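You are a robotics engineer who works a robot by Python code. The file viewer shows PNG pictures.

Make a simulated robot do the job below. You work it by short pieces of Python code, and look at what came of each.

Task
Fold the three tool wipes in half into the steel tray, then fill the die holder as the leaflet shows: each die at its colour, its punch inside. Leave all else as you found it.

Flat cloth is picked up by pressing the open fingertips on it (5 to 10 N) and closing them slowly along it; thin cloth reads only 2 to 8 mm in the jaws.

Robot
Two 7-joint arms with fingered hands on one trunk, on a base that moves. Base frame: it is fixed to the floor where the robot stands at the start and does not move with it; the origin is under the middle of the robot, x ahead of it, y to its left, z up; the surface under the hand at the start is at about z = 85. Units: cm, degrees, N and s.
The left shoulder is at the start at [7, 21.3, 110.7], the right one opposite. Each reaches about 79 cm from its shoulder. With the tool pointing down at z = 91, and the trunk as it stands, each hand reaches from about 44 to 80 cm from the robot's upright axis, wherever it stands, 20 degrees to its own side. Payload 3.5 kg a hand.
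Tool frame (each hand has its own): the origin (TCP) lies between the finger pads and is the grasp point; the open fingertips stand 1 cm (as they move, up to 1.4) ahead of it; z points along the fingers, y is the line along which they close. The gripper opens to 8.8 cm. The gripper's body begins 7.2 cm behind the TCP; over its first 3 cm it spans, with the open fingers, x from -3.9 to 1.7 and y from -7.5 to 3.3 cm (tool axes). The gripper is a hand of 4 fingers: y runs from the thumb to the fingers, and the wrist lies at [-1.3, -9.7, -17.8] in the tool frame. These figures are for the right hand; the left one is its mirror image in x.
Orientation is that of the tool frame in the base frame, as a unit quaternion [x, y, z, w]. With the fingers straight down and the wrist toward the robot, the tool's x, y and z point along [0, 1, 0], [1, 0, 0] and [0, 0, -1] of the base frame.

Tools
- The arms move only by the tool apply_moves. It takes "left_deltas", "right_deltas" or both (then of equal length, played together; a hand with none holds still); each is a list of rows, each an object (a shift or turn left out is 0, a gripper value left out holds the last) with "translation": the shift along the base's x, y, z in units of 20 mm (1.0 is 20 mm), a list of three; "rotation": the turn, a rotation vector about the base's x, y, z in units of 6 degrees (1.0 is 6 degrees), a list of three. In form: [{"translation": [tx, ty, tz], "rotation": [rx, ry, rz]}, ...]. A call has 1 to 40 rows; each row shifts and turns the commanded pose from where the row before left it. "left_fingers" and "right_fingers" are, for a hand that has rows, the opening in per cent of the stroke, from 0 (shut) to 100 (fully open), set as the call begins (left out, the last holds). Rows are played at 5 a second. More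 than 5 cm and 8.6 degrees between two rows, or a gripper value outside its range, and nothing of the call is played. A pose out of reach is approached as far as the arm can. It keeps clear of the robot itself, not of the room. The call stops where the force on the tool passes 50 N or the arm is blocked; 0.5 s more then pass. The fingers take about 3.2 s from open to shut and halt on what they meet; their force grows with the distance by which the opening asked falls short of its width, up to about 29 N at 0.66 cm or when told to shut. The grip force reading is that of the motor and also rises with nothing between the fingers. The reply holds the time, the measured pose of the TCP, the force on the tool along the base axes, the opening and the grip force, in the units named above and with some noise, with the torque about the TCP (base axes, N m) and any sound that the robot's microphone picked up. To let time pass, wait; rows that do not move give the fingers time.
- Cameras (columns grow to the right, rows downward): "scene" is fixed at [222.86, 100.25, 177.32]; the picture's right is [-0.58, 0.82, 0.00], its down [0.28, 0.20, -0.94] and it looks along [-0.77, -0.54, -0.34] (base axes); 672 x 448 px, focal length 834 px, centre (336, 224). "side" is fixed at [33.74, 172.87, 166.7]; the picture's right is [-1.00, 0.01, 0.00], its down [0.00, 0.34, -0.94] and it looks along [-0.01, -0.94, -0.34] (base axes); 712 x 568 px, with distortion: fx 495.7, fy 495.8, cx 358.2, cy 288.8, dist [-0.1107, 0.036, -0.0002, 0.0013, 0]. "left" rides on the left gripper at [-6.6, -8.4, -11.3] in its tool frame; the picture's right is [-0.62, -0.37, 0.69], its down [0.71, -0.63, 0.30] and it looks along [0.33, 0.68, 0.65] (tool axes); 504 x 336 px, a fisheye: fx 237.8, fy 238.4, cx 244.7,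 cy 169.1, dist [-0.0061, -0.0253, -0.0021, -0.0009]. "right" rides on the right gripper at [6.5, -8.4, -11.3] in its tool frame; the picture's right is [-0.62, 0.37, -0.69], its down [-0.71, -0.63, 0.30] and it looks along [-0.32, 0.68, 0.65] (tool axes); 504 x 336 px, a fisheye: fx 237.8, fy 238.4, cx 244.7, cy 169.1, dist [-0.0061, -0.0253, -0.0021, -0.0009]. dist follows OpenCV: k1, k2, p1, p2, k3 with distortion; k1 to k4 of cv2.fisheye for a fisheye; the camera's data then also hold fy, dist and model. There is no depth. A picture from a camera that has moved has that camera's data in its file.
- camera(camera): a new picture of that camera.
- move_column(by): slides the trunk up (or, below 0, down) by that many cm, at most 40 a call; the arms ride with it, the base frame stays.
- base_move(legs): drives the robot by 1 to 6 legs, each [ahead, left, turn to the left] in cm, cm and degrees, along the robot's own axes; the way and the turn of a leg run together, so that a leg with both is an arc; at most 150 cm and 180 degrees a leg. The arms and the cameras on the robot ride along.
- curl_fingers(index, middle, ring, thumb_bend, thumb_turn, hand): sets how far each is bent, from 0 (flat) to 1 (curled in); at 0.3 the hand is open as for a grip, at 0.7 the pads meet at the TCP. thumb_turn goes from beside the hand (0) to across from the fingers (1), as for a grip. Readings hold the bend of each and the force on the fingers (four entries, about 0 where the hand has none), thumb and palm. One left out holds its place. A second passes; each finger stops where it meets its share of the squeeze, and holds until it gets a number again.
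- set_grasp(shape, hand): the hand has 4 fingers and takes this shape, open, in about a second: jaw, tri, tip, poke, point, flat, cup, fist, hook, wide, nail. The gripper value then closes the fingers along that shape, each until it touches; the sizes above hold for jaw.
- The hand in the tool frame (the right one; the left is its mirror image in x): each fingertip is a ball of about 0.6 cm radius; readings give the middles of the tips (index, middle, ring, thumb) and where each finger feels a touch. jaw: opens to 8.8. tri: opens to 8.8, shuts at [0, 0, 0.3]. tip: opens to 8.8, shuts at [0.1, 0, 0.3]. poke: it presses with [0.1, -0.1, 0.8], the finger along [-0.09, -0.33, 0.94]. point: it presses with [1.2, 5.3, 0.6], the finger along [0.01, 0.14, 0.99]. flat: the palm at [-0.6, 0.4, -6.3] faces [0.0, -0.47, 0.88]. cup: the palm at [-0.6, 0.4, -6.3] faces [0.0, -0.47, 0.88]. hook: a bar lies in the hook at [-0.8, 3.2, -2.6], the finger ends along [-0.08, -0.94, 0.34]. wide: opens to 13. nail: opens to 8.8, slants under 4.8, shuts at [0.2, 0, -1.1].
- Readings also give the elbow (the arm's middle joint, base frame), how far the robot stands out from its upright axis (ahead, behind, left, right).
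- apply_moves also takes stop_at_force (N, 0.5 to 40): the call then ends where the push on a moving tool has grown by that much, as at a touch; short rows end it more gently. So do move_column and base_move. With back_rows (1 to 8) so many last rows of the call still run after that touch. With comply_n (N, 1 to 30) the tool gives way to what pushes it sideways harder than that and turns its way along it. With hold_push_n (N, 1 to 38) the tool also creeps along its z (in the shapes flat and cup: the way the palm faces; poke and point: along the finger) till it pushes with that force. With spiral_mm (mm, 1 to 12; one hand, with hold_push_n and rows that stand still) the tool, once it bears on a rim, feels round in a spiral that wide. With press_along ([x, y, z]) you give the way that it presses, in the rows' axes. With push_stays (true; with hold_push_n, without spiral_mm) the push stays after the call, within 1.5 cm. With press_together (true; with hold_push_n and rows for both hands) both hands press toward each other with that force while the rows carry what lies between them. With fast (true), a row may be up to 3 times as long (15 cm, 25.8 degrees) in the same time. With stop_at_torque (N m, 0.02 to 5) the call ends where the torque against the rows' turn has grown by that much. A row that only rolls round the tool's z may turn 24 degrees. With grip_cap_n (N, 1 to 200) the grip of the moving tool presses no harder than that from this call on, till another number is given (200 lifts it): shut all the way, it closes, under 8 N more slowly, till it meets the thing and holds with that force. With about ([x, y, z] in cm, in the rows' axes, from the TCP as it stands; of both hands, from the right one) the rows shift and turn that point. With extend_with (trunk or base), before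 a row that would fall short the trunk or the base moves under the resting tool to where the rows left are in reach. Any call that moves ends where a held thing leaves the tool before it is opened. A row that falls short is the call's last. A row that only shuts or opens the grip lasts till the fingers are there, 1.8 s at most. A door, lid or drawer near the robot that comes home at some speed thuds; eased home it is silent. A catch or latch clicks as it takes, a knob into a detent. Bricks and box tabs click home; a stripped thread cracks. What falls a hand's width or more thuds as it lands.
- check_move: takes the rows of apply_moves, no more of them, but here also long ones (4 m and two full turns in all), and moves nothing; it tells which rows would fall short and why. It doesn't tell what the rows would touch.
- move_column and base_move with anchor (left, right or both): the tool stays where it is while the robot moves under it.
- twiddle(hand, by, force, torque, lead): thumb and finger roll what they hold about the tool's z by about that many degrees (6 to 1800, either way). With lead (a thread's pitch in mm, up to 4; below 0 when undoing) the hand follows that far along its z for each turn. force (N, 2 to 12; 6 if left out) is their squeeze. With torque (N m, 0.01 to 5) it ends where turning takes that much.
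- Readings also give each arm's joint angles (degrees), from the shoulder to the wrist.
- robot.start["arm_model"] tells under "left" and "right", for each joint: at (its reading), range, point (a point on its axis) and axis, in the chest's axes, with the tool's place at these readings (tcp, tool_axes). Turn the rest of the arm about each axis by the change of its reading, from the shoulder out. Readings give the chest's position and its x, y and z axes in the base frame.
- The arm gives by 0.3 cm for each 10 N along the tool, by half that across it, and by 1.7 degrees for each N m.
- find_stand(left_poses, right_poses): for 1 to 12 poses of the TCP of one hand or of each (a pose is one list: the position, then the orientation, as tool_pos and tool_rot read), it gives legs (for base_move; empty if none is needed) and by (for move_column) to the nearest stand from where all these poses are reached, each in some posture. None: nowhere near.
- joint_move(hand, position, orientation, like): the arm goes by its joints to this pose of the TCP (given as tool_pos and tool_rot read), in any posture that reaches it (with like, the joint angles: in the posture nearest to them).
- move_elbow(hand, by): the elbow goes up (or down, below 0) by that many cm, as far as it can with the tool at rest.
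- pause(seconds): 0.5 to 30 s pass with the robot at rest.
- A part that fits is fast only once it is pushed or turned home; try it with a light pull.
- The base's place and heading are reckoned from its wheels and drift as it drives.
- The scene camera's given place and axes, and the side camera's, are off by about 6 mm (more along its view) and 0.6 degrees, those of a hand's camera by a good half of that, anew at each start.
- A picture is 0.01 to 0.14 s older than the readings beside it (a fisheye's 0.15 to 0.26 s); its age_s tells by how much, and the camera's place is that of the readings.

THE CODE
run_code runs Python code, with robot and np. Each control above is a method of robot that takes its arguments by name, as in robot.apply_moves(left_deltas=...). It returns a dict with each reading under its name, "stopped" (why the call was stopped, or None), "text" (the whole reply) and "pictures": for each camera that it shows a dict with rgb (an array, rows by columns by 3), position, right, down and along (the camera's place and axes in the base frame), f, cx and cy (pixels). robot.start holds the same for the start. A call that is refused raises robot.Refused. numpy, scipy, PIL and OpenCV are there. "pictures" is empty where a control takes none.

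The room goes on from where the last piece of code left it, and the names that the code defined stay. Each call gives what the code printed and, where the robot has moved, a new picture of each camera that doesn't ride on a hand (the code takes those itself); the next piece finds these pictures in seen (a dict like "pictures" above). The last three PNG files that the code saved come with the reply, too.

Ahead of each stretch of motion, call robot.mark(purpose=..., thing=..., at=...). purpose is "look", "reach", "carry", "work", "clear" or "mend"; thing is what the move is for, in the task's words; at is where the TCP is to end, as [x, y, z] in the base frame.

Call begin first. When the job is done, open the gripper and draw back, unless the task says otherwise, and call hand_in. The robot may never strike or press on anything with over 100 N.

Request:
begin()

```text
The code runs in /workdir/runs/start0.
time: 0.0
left_tool_pos: [48.48, 24.84, 101.98]
left_tool_rot: [0.706, 0.708, -0.004, 0.001]
left_wrist_force: [0.0, 0.0, 0.0]
left_torque: [0.0, 0.0, 0.0]
left_finger_gap: 8.76
left_finger_force: 0.1
left_shape: jaw
left_bend: [0.3, 0.3, 0.3, 0.3, 0.97]
left_finger forces: [0.0, 0.1, 0.0, 0.0, 0.0, 0.1]
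left_fingertips: [[-0.54, 4.85, 0.23], [0.87, 4.98, 0.22], [2.3, 5.03, -0.08], [0.02, -4.99, 0.12]]
left_joint angles: [152.0, 48.6, 43.9, 120.5, 58.9, -1.4, -24.1]
left_elbow: [18.71, 42.11, 128.18]
right_tool_pos: [52.3, -20.39, 112.0]
right_tool_rot: [0.708, 0.707, -0.003, -0.003]
right_wrist_force: [0.0, 0.0, 0.0]
right_torque: [0.0, 0.0, 0.0]
right_finger_gap: 8.76
right_finger_force: 0.0
right_shape: jaw
right_bend: [0.3, 0.3, 0.3, 0.3, 0.97]
right_finger forces: [0.0, 0.0, 0.0, 0.0, 0.0, 0.0]
right_fingertips: [[0.5, 4.87, 0.14], [-0.88, 5.0, 0.32], [-2.27, 4.95, 0.01], [0.03, -5.01, 0.15]]
right_joint angles: [152.6, 33.9, 52.1, 99.9, 64.1, -17.2, -27.1]
right_elbow: [20.39, -35.81, 132.71]
trunk travel left (down, up): [-67.0, 17.0]
robot x, y, heading: [-0.23, 0.07, 0.3]
stands out: [59.0, 26.0, 49.0, 43.0]
chest position: [0.29, 0.02, 110.67]
chest axes: [[1.0, 0.0, -0.0027], [0.0, 1.0, -0.0003], [0.0027, 0.0003, 1.0]]
at 0 s; pictures: scene, side
```

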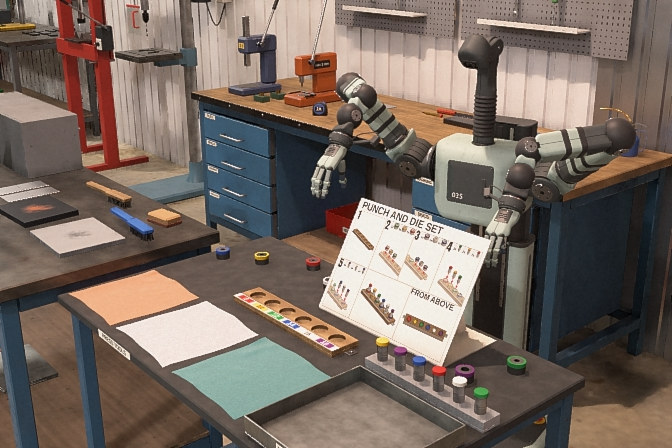

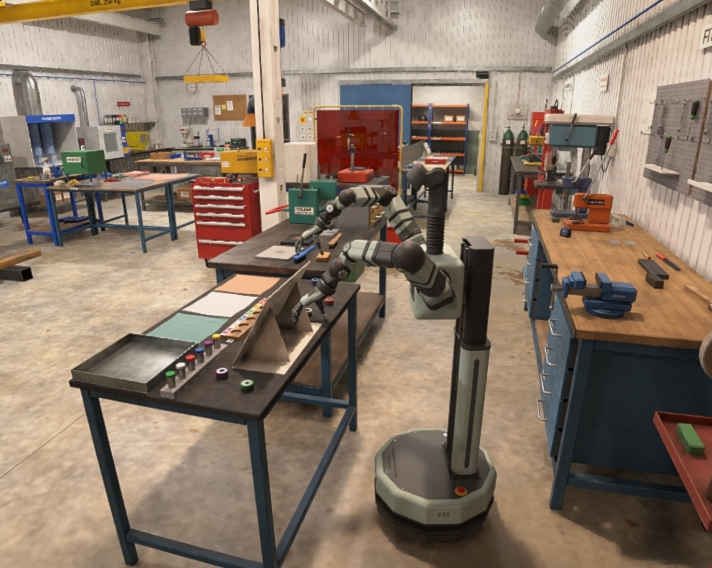

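```python
from PIL import Image
import cv2, json
st=robot.start
print(st.keys())
for k,v in st['pictures'].items():
    print(k,{a:b for a,b in v.items() if a!='rgb'})
print(st['arm_model'])
def save(p,name,box=None,s=1):
    im=Image.fromarray(p['rgb'] if isinstance(p,dict) else p)
    if box: im=im.crop(box)
    if s!=1: im=im.resize((int(im.width*s),int(im.height*s)),Image.LANCZOS)
    im.save(name)
sc=st['pictures']['scene']
save(sc,'leaf.png',(310,190,500,370),6)
L=robot.camera(camera='left');R=robot.camera(camera='right')
print(L['text'])
save(L['pictures']['left'],'l.png',s=2);save(R['pictures']['right'],'r.png',s=2)
```

```text
dict_keys(['stopped', 'text', 'time', 'left_tool_pos', 'left_tool_rot', 'left_wrist_force', 'left_torque', 'left_finger_gap', 'left_finger_force', 'left_shape', 'left_bend', 'left_finger forces', 'left_fingertips', 'left_joint angles', 'left_elbow', 'right_tool_pos', 'right_tool_rot', 'right_wrist_force', 'right_torque', 'right_finger_gap', 'right_finger_force', 'right_shape', 'right_bend', 'right_finger forces', 'right_fingertips', 'right_joint angles', 'right_elbow', 'trunk travel left (down, up)', 'robot x, y, heading', 'stands out', 'chest position', 'chest axes', 'pictures', 'arm_model'])
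scene {'position': array([222.86, 100.25, 177.32]), 'right': array([-0.5765,  0.8171,  0.    ]), 'down': array([ 0.2799,  0.1974, -0.9395]), 'along': array([-0.7677, -0.5416, -0.3425]), 'f': 833.6, 'cx': 336.0, 'cy': 224.0, 'age_s': 0.095}
right {'position': array([ 44.02, -13.78, 123.41]), 'right': array([ 0.3747, -0.6199,  0.6894]), 'down': array([-0.6347, -0.7135, -0.2967]), 'along': array([ 0.6759, -0.3264, -0.6608]), 'f': 237.8, 'cx': 244.7, 'cy': 169.1, 'fy': 238.4, 'dist': array([-0.0061, -0.0253, -0.0021, -0.0009]), 'model': 'fisheye', 'age_s': 0.182}
left {'position': array([ 40.17,  18.34, 113.42]), 'right': array([-0.371 , -0.6257, -0.6862]), 'down': array([-0.6334,  0.7109, -0.3056]), 'along': array([ 0.6791,  0.3213, -0.6601]), 'f': 237.8, 'cx': 244.7, 'cy': 169.1, 'fy': 238.4, 'dist': array([-0.0061, -0.0253, -0.0021, -0.0009]), 'model': 'fisheye', 'age_s': 0.236}
side {'position': array([ 33.74, 172.87, 166.7 ]), 'right': array([-0.9999,  0.0109,  0.    ]), 'down': array([ 0.0037,  0.341 , -0.9401]), 'along': array([-0.0103, -0.94  , -0.341 ]), 'f': 495.7, 'cx': 358.2, 'cy': 288.8, 'fy': 495.8, 'dist': array([-0.1107,  0.036 , -0.0002,  0.0013,  0.    ]), 'model': 'radial', 'age_s': 0.072}
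{'left': {'at': [151.99, 48.62, 43.93, 120.55, 58.89, -1.35, -24.07], 'range': [[-66.0, 170.0], [-23.0, 147.0], [-147.0, 147.0], [2.0, 144.0], [-84.0, 84.0], [-115.0, 115.0], [-172.0, 172.0]], 'point': [[6.7, 14.51, 0.04], [6.7, 21.26, 0.04], [9.43, 27.9, 5.22], [18.36, 42.07, 17.65], [33.73, 26.06, 15.06], [38.21, 26.11, 9.39], [41.53, 26.09, 5.0]], 'axis': [[0.0, -1.0, -0.0003], [-0.8842, -0.0001, 0.4672], [-0.3088, -0.7502, -0.5847], [0.361, 0.4763, -0.8018], [0.7132, 0.4129, 0.5664], [0.3279, -0.9107, 0.251], [-0.6025, 0.0031, 0.7981]], 'slides': [False, False, False, False, False, False, False], 'tcp': [47.92, 24.77, -8.38], 'tool_axes': [[-0.0026, 1.0, -0.0058], [1.0, 0.0026, 0.0008], [0.0009, -0.0058, -1.0]]}, 'right': {'at': [152.59, 33.86, 52.07, 99.91, 64.14, -17.21, -27.12], 'range': [[-66.0, 170.0], [-23.0, 147.0], [-147.0, 147.0], [2.0, 144.0], [-84.0, 84.0], [-115.0, 115.0], [-172.0, 172.0]], 'point': [[6.7, -14.57, 0.03], [6.7, -21.32, 0.03], [10.06, -26.25, 6.56], [20.08, -35.87, 22.12], [36.41, -20.71, 23.85], [42.07, -21.7, 19.46], [45.36, -21.7, 15.05]], 'axis': [[0.0, -1.0, -0.0003], [0.889, 0.0001, -0.458], [0.3803, -0.5574, 0.738], [-0.5443, 0.5103, 0.6659], [-0.5033, 0.4364, -0.7458], [-0.3665, -0.8894, -0.273], [0.5986, -0.0007, -0.8011]], 'slides': [False, False, False, False, False, False, False], 'tcp': [51.69, -20.45, 1.64], 'tool_axes': [[0.0016, 1.0, 0.0002], [1.0, -0.0016, -0.0041], [-0.0041, 0.0002, -1.0]]}}
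taken
at 0 s; pictures: leaf.png, l.png, r.png
```

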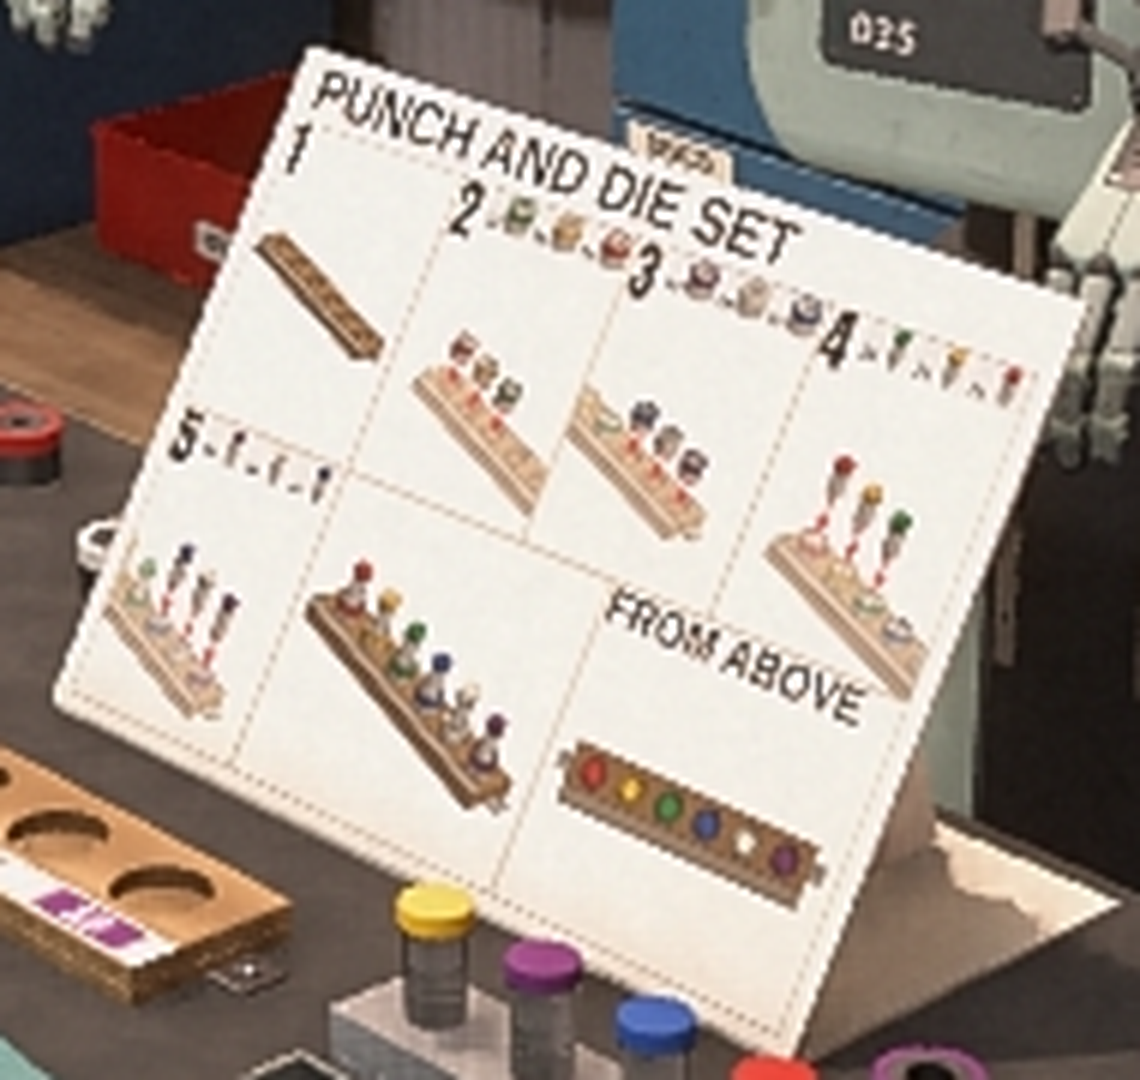

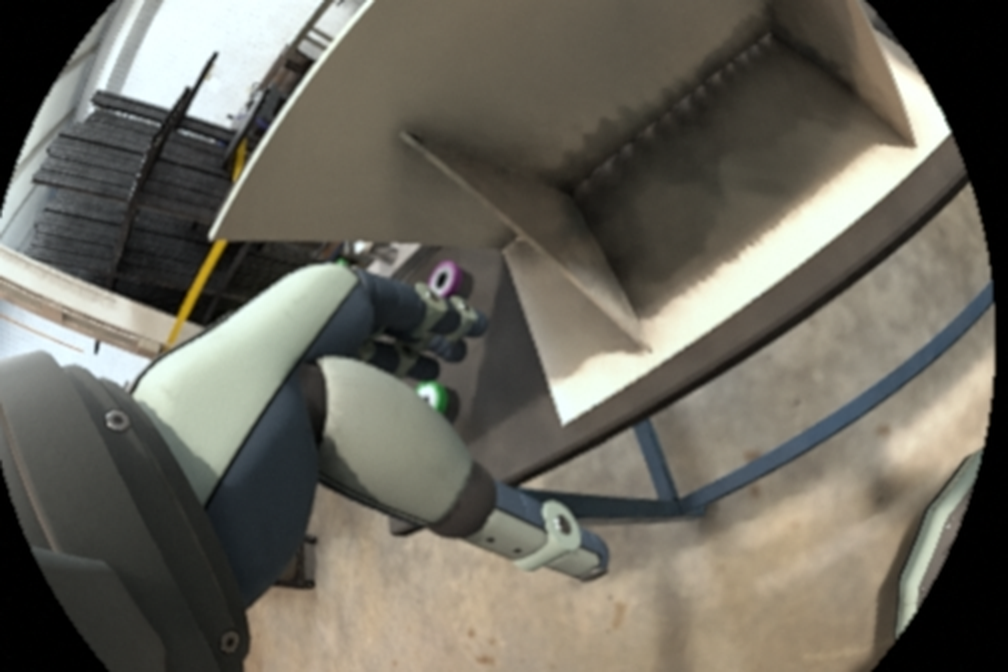

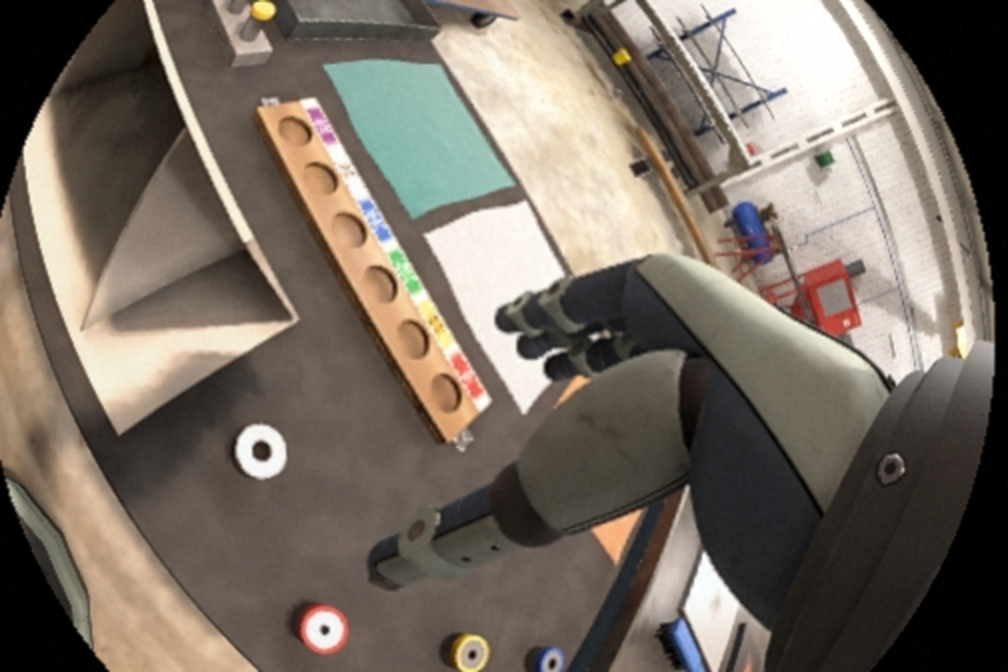

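```python
from scipy.spatial.transform import Rotation as Rot
def ray(p,u,v):
    m=p.get('model')
    f=p['f'];fy=p.get('fy',f)
    K=np.array([[f,0,p['cx']],[0,fy,p['cy']],[0,0,1.]])
    if m=='fisheye':
        x=(u-p['cx'])/f;y=(v-p['cy'])/fy
        rd=np.hypot(x,y);th=rd;k=p['dist']
        for i in range(30):
            g=th*(1+k[0]*th**2+k[1]*th**4+k[2]*th**6+k[3]*th**8)-rd
            dg=1+3*k[0]*th**2+5*k[1]*th**4+7*k[2]*th**6+9*k[3]*th**8
            th-=g/dg
        d=np.array([np.sin(th)*x/max(rd,1e-9),np.sin(th)*y/max(rd,1e-9),np.cos(th)])
    elif m=='radial':
        q=cv2.undistortPointsIter(np.array([[[u,v]]],float),K,np.array(p['dist']),None,None,(3,50,1e-9))[0,0]
        d=np.array([q[0],q[1],1])
    else:
        d=np.array([(u-p['cx'])/f,(v-p['cy'])/fy,1])
    w=d[0]*np.array(p['right'])+d[1]*np.array(p['down'])+d[2]*np.array(p['along'])
    return np.array(p['position'],float),w/np.linalg.norm(w)
def hit(p,u,v,z):
    o,d=ray(p,u,v);return o+d*(z-o[2])/d[2]
def proj(p,X):
    X=np.atleast_2d(np.array(X,float))-np.array(p['position'])
    x=X@np.array(p['right']);y=X@np.array(p['down']);z=X@np.array(p['along'])
    f=p['f'];fy=p.get('fy',f);m=p.get('model')
    if m=='fisheye':
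        r=np.hypot(x,y);th=np.arctan2(r,z);k=p['dist']
        rd=th*(1+k[0]*th**2+k[1]*th**4+k[2]*th**6+k[3]*th**8)
        rd=np.where(th>1.6,9,rd)
        a=x/np.maximum(r,1e-9)*rd;b=y/np.maximum(r,1e-9)*rd
    else:
        a=x/z;b=y/z
        if m=='radial':
            k1,k2,p1,p2,k3=p['dist'];r2=a*a+b*b;s=1+k1*r2+k2*r2**2+k3*r2**3
            a,b=a*s+2*p1*a*b+p2*(r2+2*a*a),b*s+p1*(r2+2*b*b)+2*p2*a*b
    return np.stack([a*f+p['cx'],b*fy+p['cy']],-1)
def tri(obs):
    A=np.zeros((3,3));b=np.zeros(3);rs=[]
    for p,u,v in obs:
        o,d=ray(p,u,v);M=np.eye(3)-np.outer(d,d);A+=M;b+=M@o;rs.append((o,M))
    X=np.linalg.solve(A,b)
    return X,[round(float(np.linalg.norm(M@(X-o))),2) for o,M in rs]
def ortho(p,x0,x1,y0,y1,z,s=10,name=None,grid=5):
    # picture up = +x, picture left = +y
    xs=np.arange(x1,x0,-1/s);ys=np.arange(y1,y0,-1/s)
    XX,YY=np.meshgrid(xs,ys,indexing='ij')
    uv=proj(p,np.stack([XX.ravel(),YY.ravel(),np.full(XX.size,z)],-1)).reshape(*XX.shape,2).astype(np.float32)
    im=cv2.remap(p['rgb'],uv[...,0],uv[...,1],cv2.INTER_CUBIC)
    if grid:
        ov=im.copy()
        for x in np.arange(np.ceil(x0/grid)*grid,x1,grid):
            r=int(round((x1-x)*s));cv2.line(ov,(0,r),(im.shape[1],r),(0,255,255),1)
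        for y in np.arange(np.ceil(y0/grid)*grid,y1,grid):
            c=int(round((y1-y)*s));cv2.line(ov,(c,0),(c,im.shape[0]),(0,255,255),1)
        im=cv2.addWeighted(im,.75,ov,.25,0)
        for x in np.arange(np.ceil(x0/grid)*grid,x1,grid):
            r=int(round((x1-x)*s));cv2.putText(im,'%g'%x,(0,r),0,.4,(255,255,0),1)
        for y in np.arange(np.ceil(y0/grid)*grid,y1,grid):
            c=int(round((y1-y)*s));cv2.putText(im,'%g'%y,(c,10),0,.4,(255,255,0),1)
    if name: Image.fromarray(im).save(name)
    return im
def avg(cam,n=8):
    ps=[robot.camera(camera=cam)['pictures'][cam] for i in range(n)]
    p=dict(ps[-1]);p['rgb']=np.mean([q['rgb'].astype(float) for q in ps],0).round().astype(np.uint8);return p
sc=avg('scene');sd=avg('side');L0=avg('left',4);R0=avg('right',4)
save(sc,'a.png',(40,230,360,448),4)
save(sc,'b.png',(230,290,600,448),4)
save(sd,'c.png',(60,250,370,430),4.5)
print(robot.camera(camera='scene')['text'])
```

```text
taken
at 0 s; pictures: a.png, b.png, c.png
```

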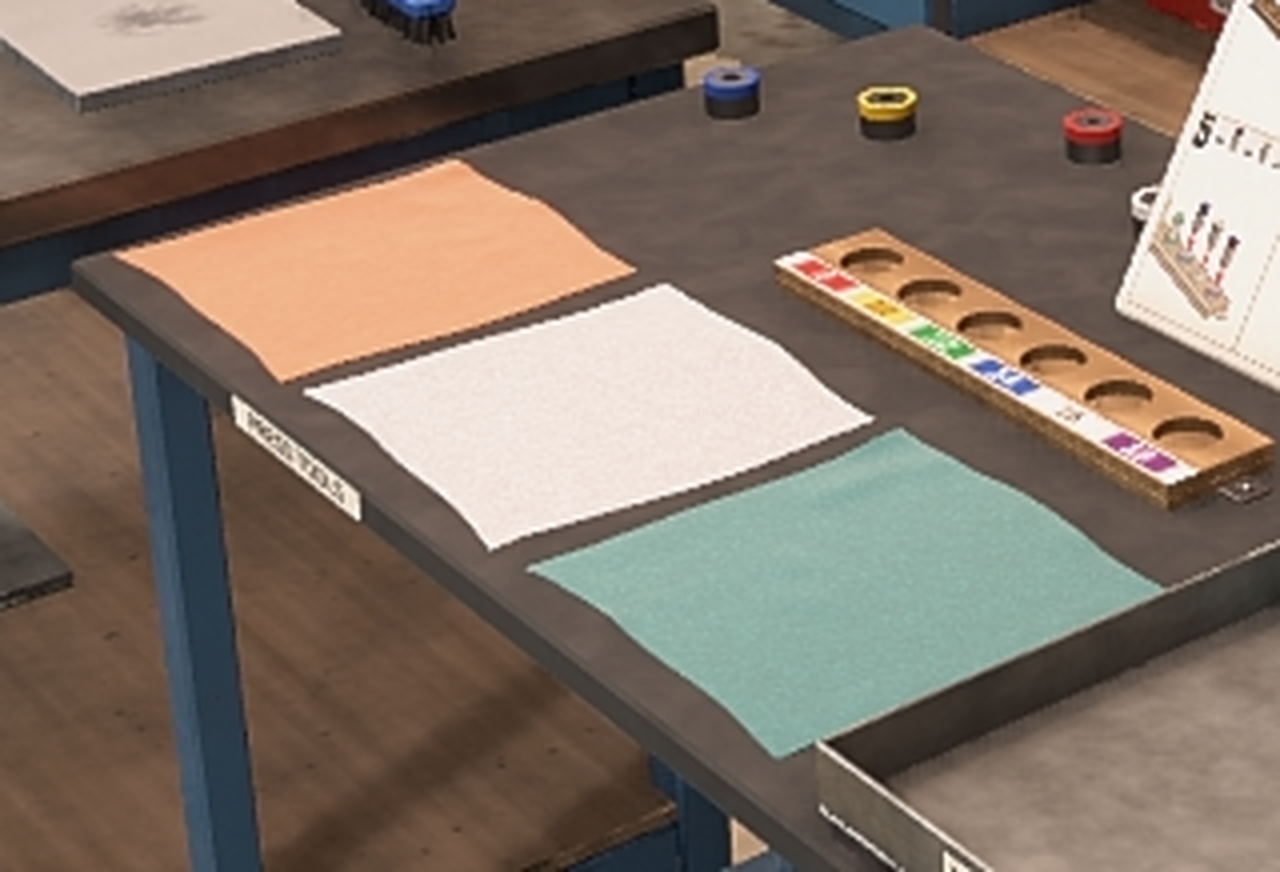

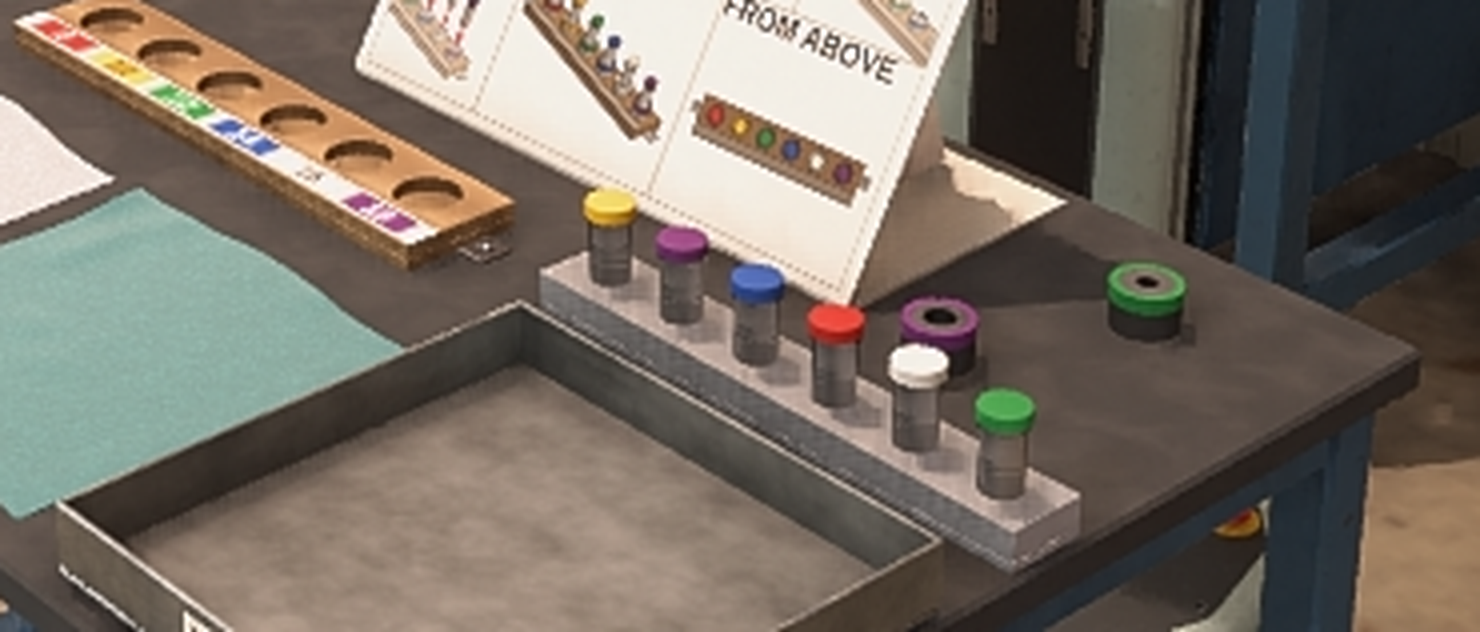

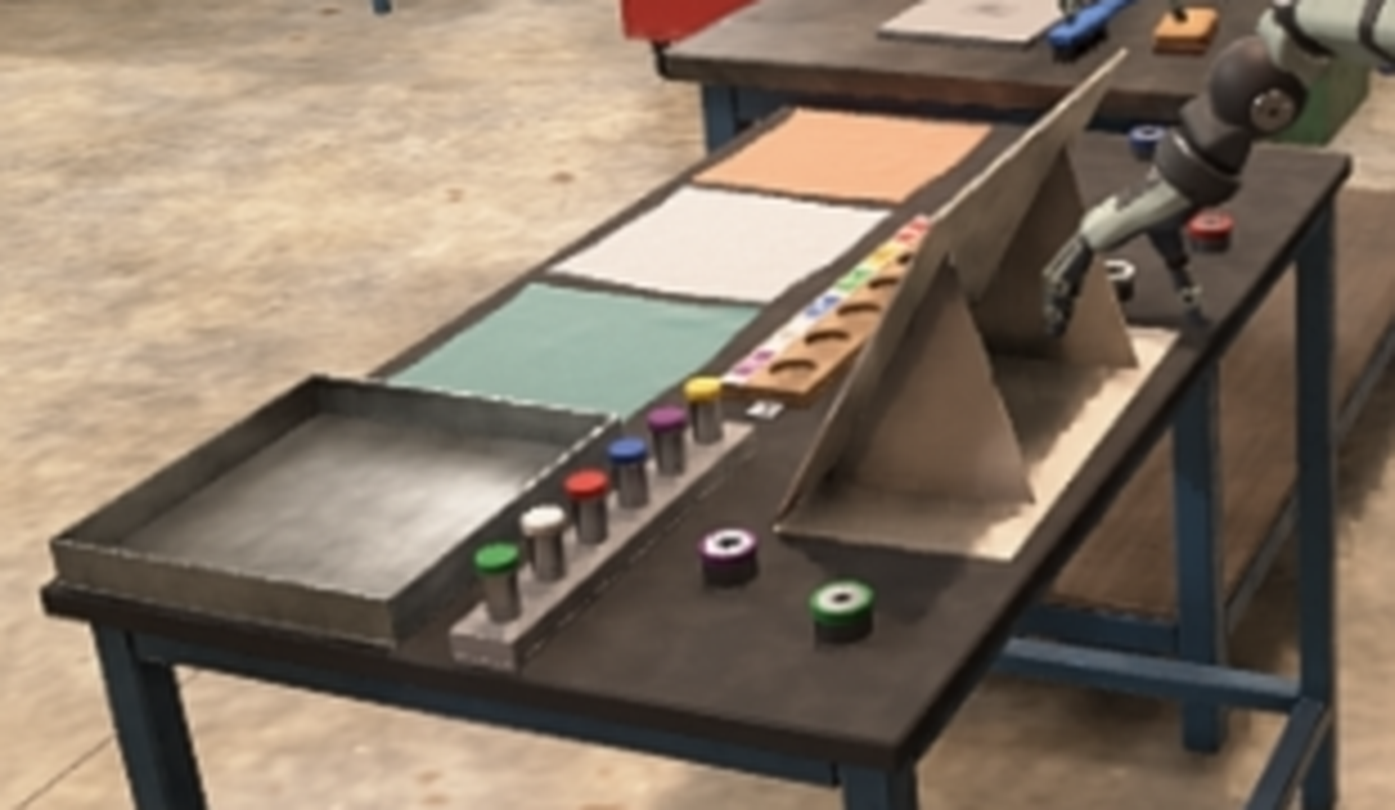

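```python
A=lambda u,v:(sc,40+u/4-.5,230+v/4-.5)
B=lambda u,v:(sc,230+u/4-.5,290+v/4-.5)
C=lambda u,v:(sd,60+u/4.5-.5,250+v/4.5-.5)
Rr=lambda u,v:(R0,u/2-.5,v/2-.5)
Ll=lambda u,v:(L0,u/2-.5,v/2-.5)
pts={
'die_blue':[A(732,77),C(1148,133),Rr(549,661)],
'die_yel':[A(887,97),Rr(470,654)],
'die_red':[A(1093,121),C(1211,222),Rr(324,629)],
'die_white':[C(1113,269),Rr(260,451)],
'die_purple':[B(940,316),C(728,543),Ll(443,279)],
'die_green':[B(1146,281),C(842,597),Ll(428,398)],
'p_yel':[B(610,201),C(704,387),Rr(264,10)],
'p_pur':[B(682,239),C(667,416)],
'p_blue':[B(757,277),C(629,448)],
'p_red':[B(836,318),C(587,481)],
'p_wh':[B(918,359),C(543,517)],
'p_gr':[B(1005,405),C(497,555)],
'tab_nl':[B(1420,355),C(893,750)],
'or_nr':[A(457,160),C(992,126)],
'or_fr':[A(114,254),C(796,110)],
'or_fl':[A(283,382),C(695,179)],
'or_nl':[A(637,270),C(905,202)],
'wh_nr':[A(665,283),C(890,212),Rr(526,413)],
'wh_fr':[A(303,391),C(682,187)],
'wh_fl':[A(490,549),C(549,272),Rr(526,201)],
'wh_nl':[A(874,419),C(770,302),Rr(424,234)],
'gr_nr':[A(900,428),C(760,310),Rr(413,219)],
'gr_fr':[A(527,570),C(534,283),Rr(517,184)],
'gr_fl':[A(778,758),Rr(442,64)],
'tray_fr':[B(58,503),C(315,377)],
'tray_nr':[B(520,302),C(620,415)],
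'tray_nl':[B(940,541),C(390,601)],
'leaf_tr':[(sc,310+308/6,190+45/6),C(1125,47),Rr(247,243)],
'leaf_tl':[(sc,310+1088/6,190+298/6),C(932,222),Ll(213,238)],
'leaf_bl':[B(848,305),C(776,527)],
'leaf_base_nl':[B(1068,201),C(1012,560),Ll(563,425)],
'leaf_base_nr':[C(1180,330),Rr(120,434)],
'h_purple':[A(1187,430),C(792,367),Rr(294,130)],
'h_red':[A(871,261),Rr(446,393)],
}
P={}
for k,o in pts.items():
    X,e=tri(o);P[k]=X;print(k,X.round(1),e)
ortho(sc,30,130,-70,80,85,8,'a.png');ortho(sd,30,130,-70,80,85,8,'b.png');ortho(R0,30,130,-70,80,85,8,'c.png')
```

```text
die_blue [ 53.6 -60.6  86.2] [0.9, 1.2, 0.45]
die_yel [ 50.4 -48.4  85.6] [0.18, 0.18]
die_red [ 45.2 -32.9  86.3] [0.8, 1.13, 0.49]
die_white [ 53.5 -19.4  88. ] [0.33, 0.33]
die_purple [77.4 31.8 87.2] [0.72, 0.65, 0.52]
die_green [67.6 39.2 87.2] [0.66, 0.64, 0.49]
p_yel [83.1 14.5 91.4] [0.85, 0.68, 0.59]
p_pur [84.4 19.3 91. ] [0.61, 0.61]
p_blue [85.8 24.7 91. ] [0.58, 0.58]
p_red [87.3 30.2 91.1] [0.59, 0.59]
p_wh [88.8 35.7 91.2] [0.52, 0.52]
p_gr [90.2 41.2 91.2] [0.54, 0.54]
tab_nl [61.4 52.5 83.8] [0.34, 0.34]
or_nr [ 72.  -70.8  83.6] [1.08, 1.08]
or_fr [ 96.5 -77.9  83.4] [1.0, 1.0]
or_fl [102.4 -54.   83.3] [1.09, 1.09]
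or_nl [ 78.  -47.1  83.3] [0.89, 0.89]
wh_nr [ 79.5 -42.8  84.1] [0.91, 1.07, 0.64]
wh_fr [103.  -51.3  83.5] [0.91, 0.91]
wh_fl [110.4 -26.3  84.3] [1.07, 1.22, 0.77]
wh_nl [ 86.5 -18.5  84.4] [0.94, 1.09, 0.66]
gr_nr [ 86.7 -16.3  84.5] [0.89, 0.99, 0.58]
gr_fr [110.9 -23.1  84.4] [1.21, 1.25, 0.84]
gr_fl [118.6   1.7  84.5] [0.23, 0.23]
tray_fr [119.2   5.   87.5] [0.61, 0.61]
tray_nr [90.4 12.8 87.8] [0.66, 0.66]
tray_nl [98.1 41.8 87.9] [0.51, 0.51]
leaf_tr [ 51.4 -12.  110.9] [1.08, 1.01, 0.64]
leaf_tl [ 60.9  28.8 110.9] [0.63, 0.33, 0.44]
leaf_bl [75.3 24.7 84.4] [0.55, 0.55]
leaf_base_nl [57.2 30.1 84.9] [0.75, 0.81, 0.6]
leaf_base_nr [ 46.8 -10.5  85.6] [0.37, 0.37]
h_purple [79.8  0.  86.3] [0.93, 0.85, 0.64]
h_red [ 72.5 -31.2  85.3] [0.13, 0.13]
at 0 s; pictures: a.png, b.png, c.png
```

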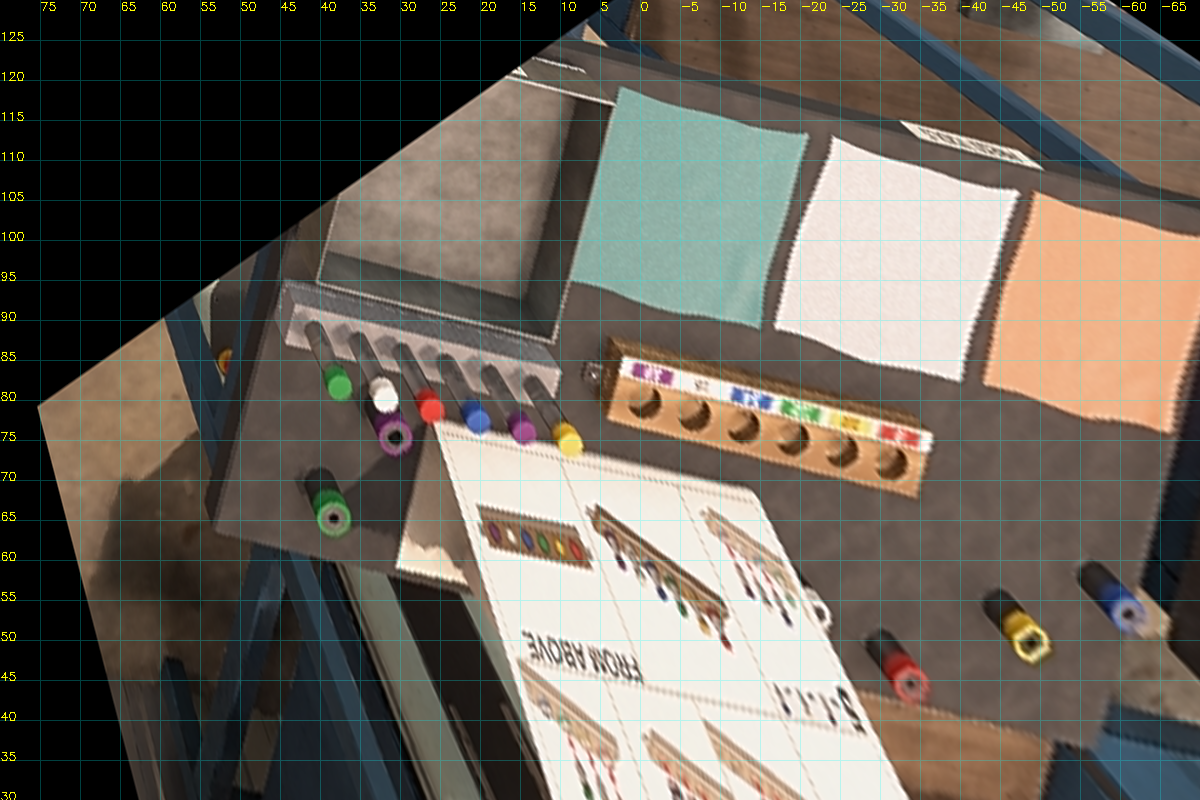

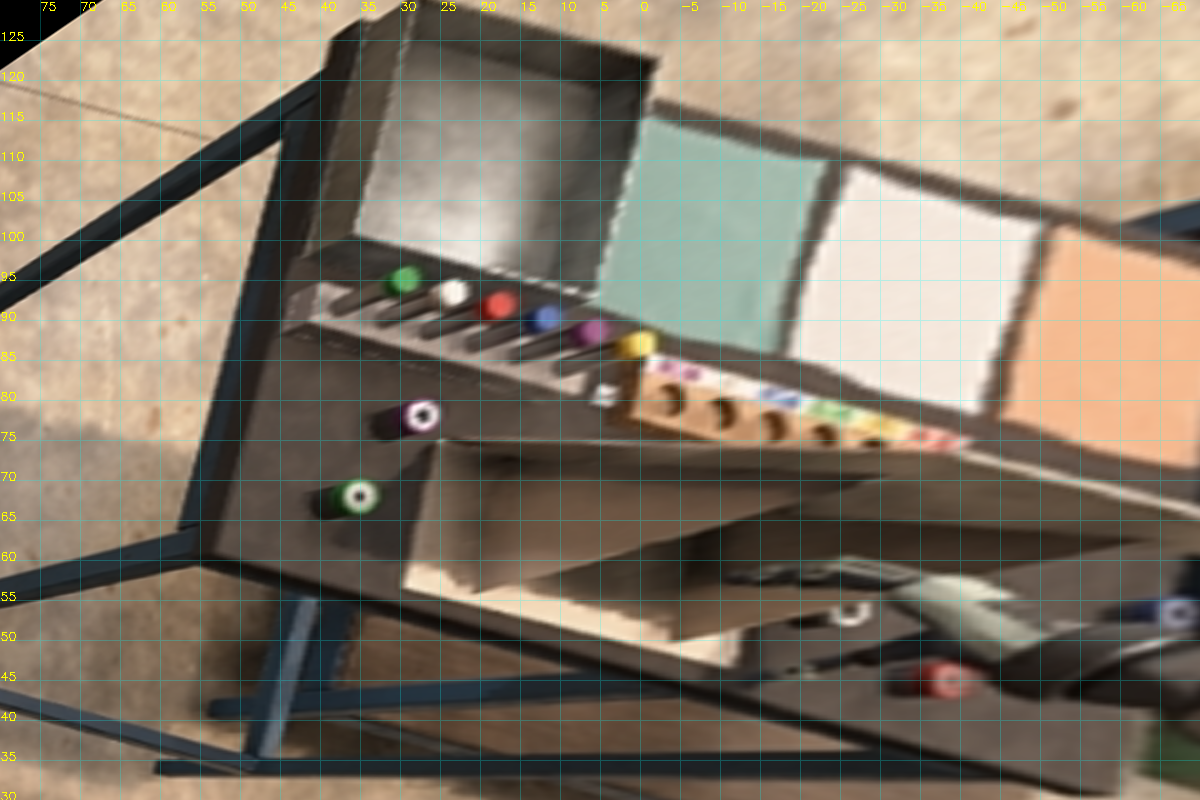

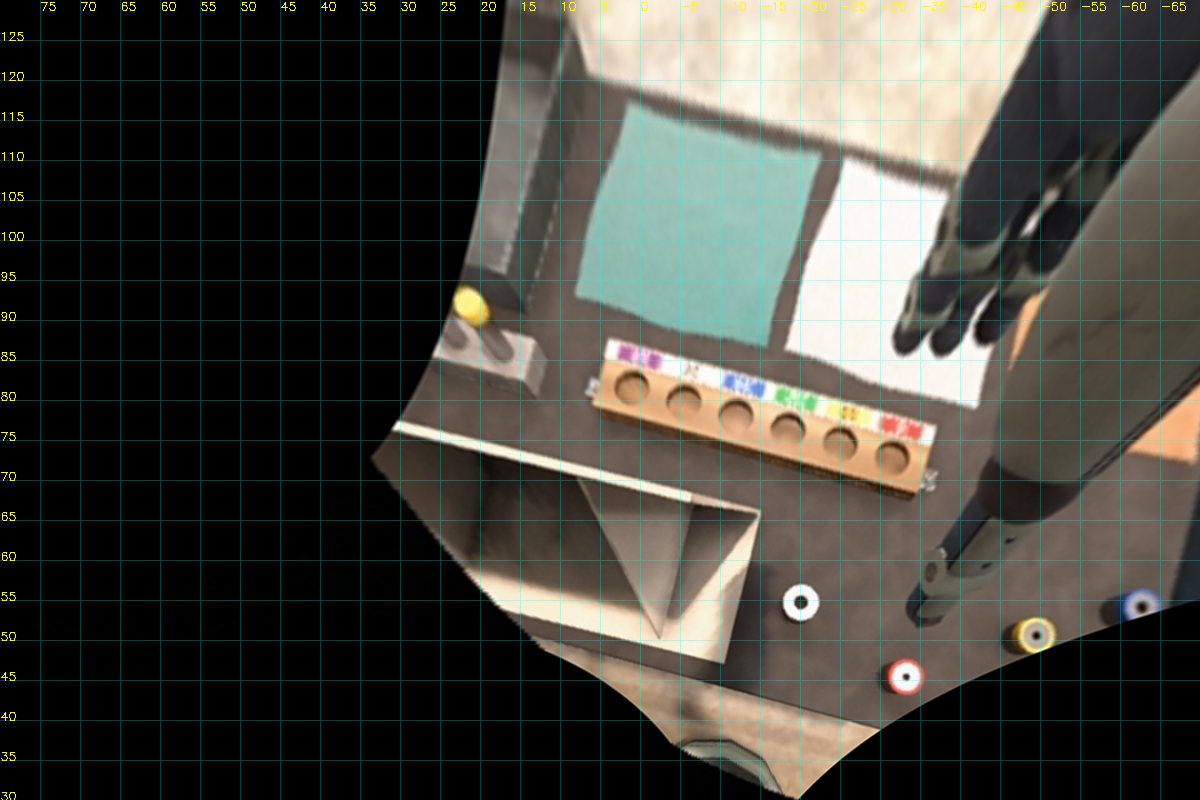

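```python
a=ortho(sd,-80,260,-200,160,0,2.5,None,grid=20)
b=ortho(R0,-80,260,-200,160,0,2.5,None,grid=20)
c=ortho(L0,-80,260,-200,160,0,2.5,None,grid=20)
Image.fromarray(a).save('a.png');Image.fromarray(np.hstack([b,c])).save('b.png')
save(sd,'c.png',(40,260,540,568),2.6)
```

```text
at 0 s; pictures: a.png, b.png, c.png
```

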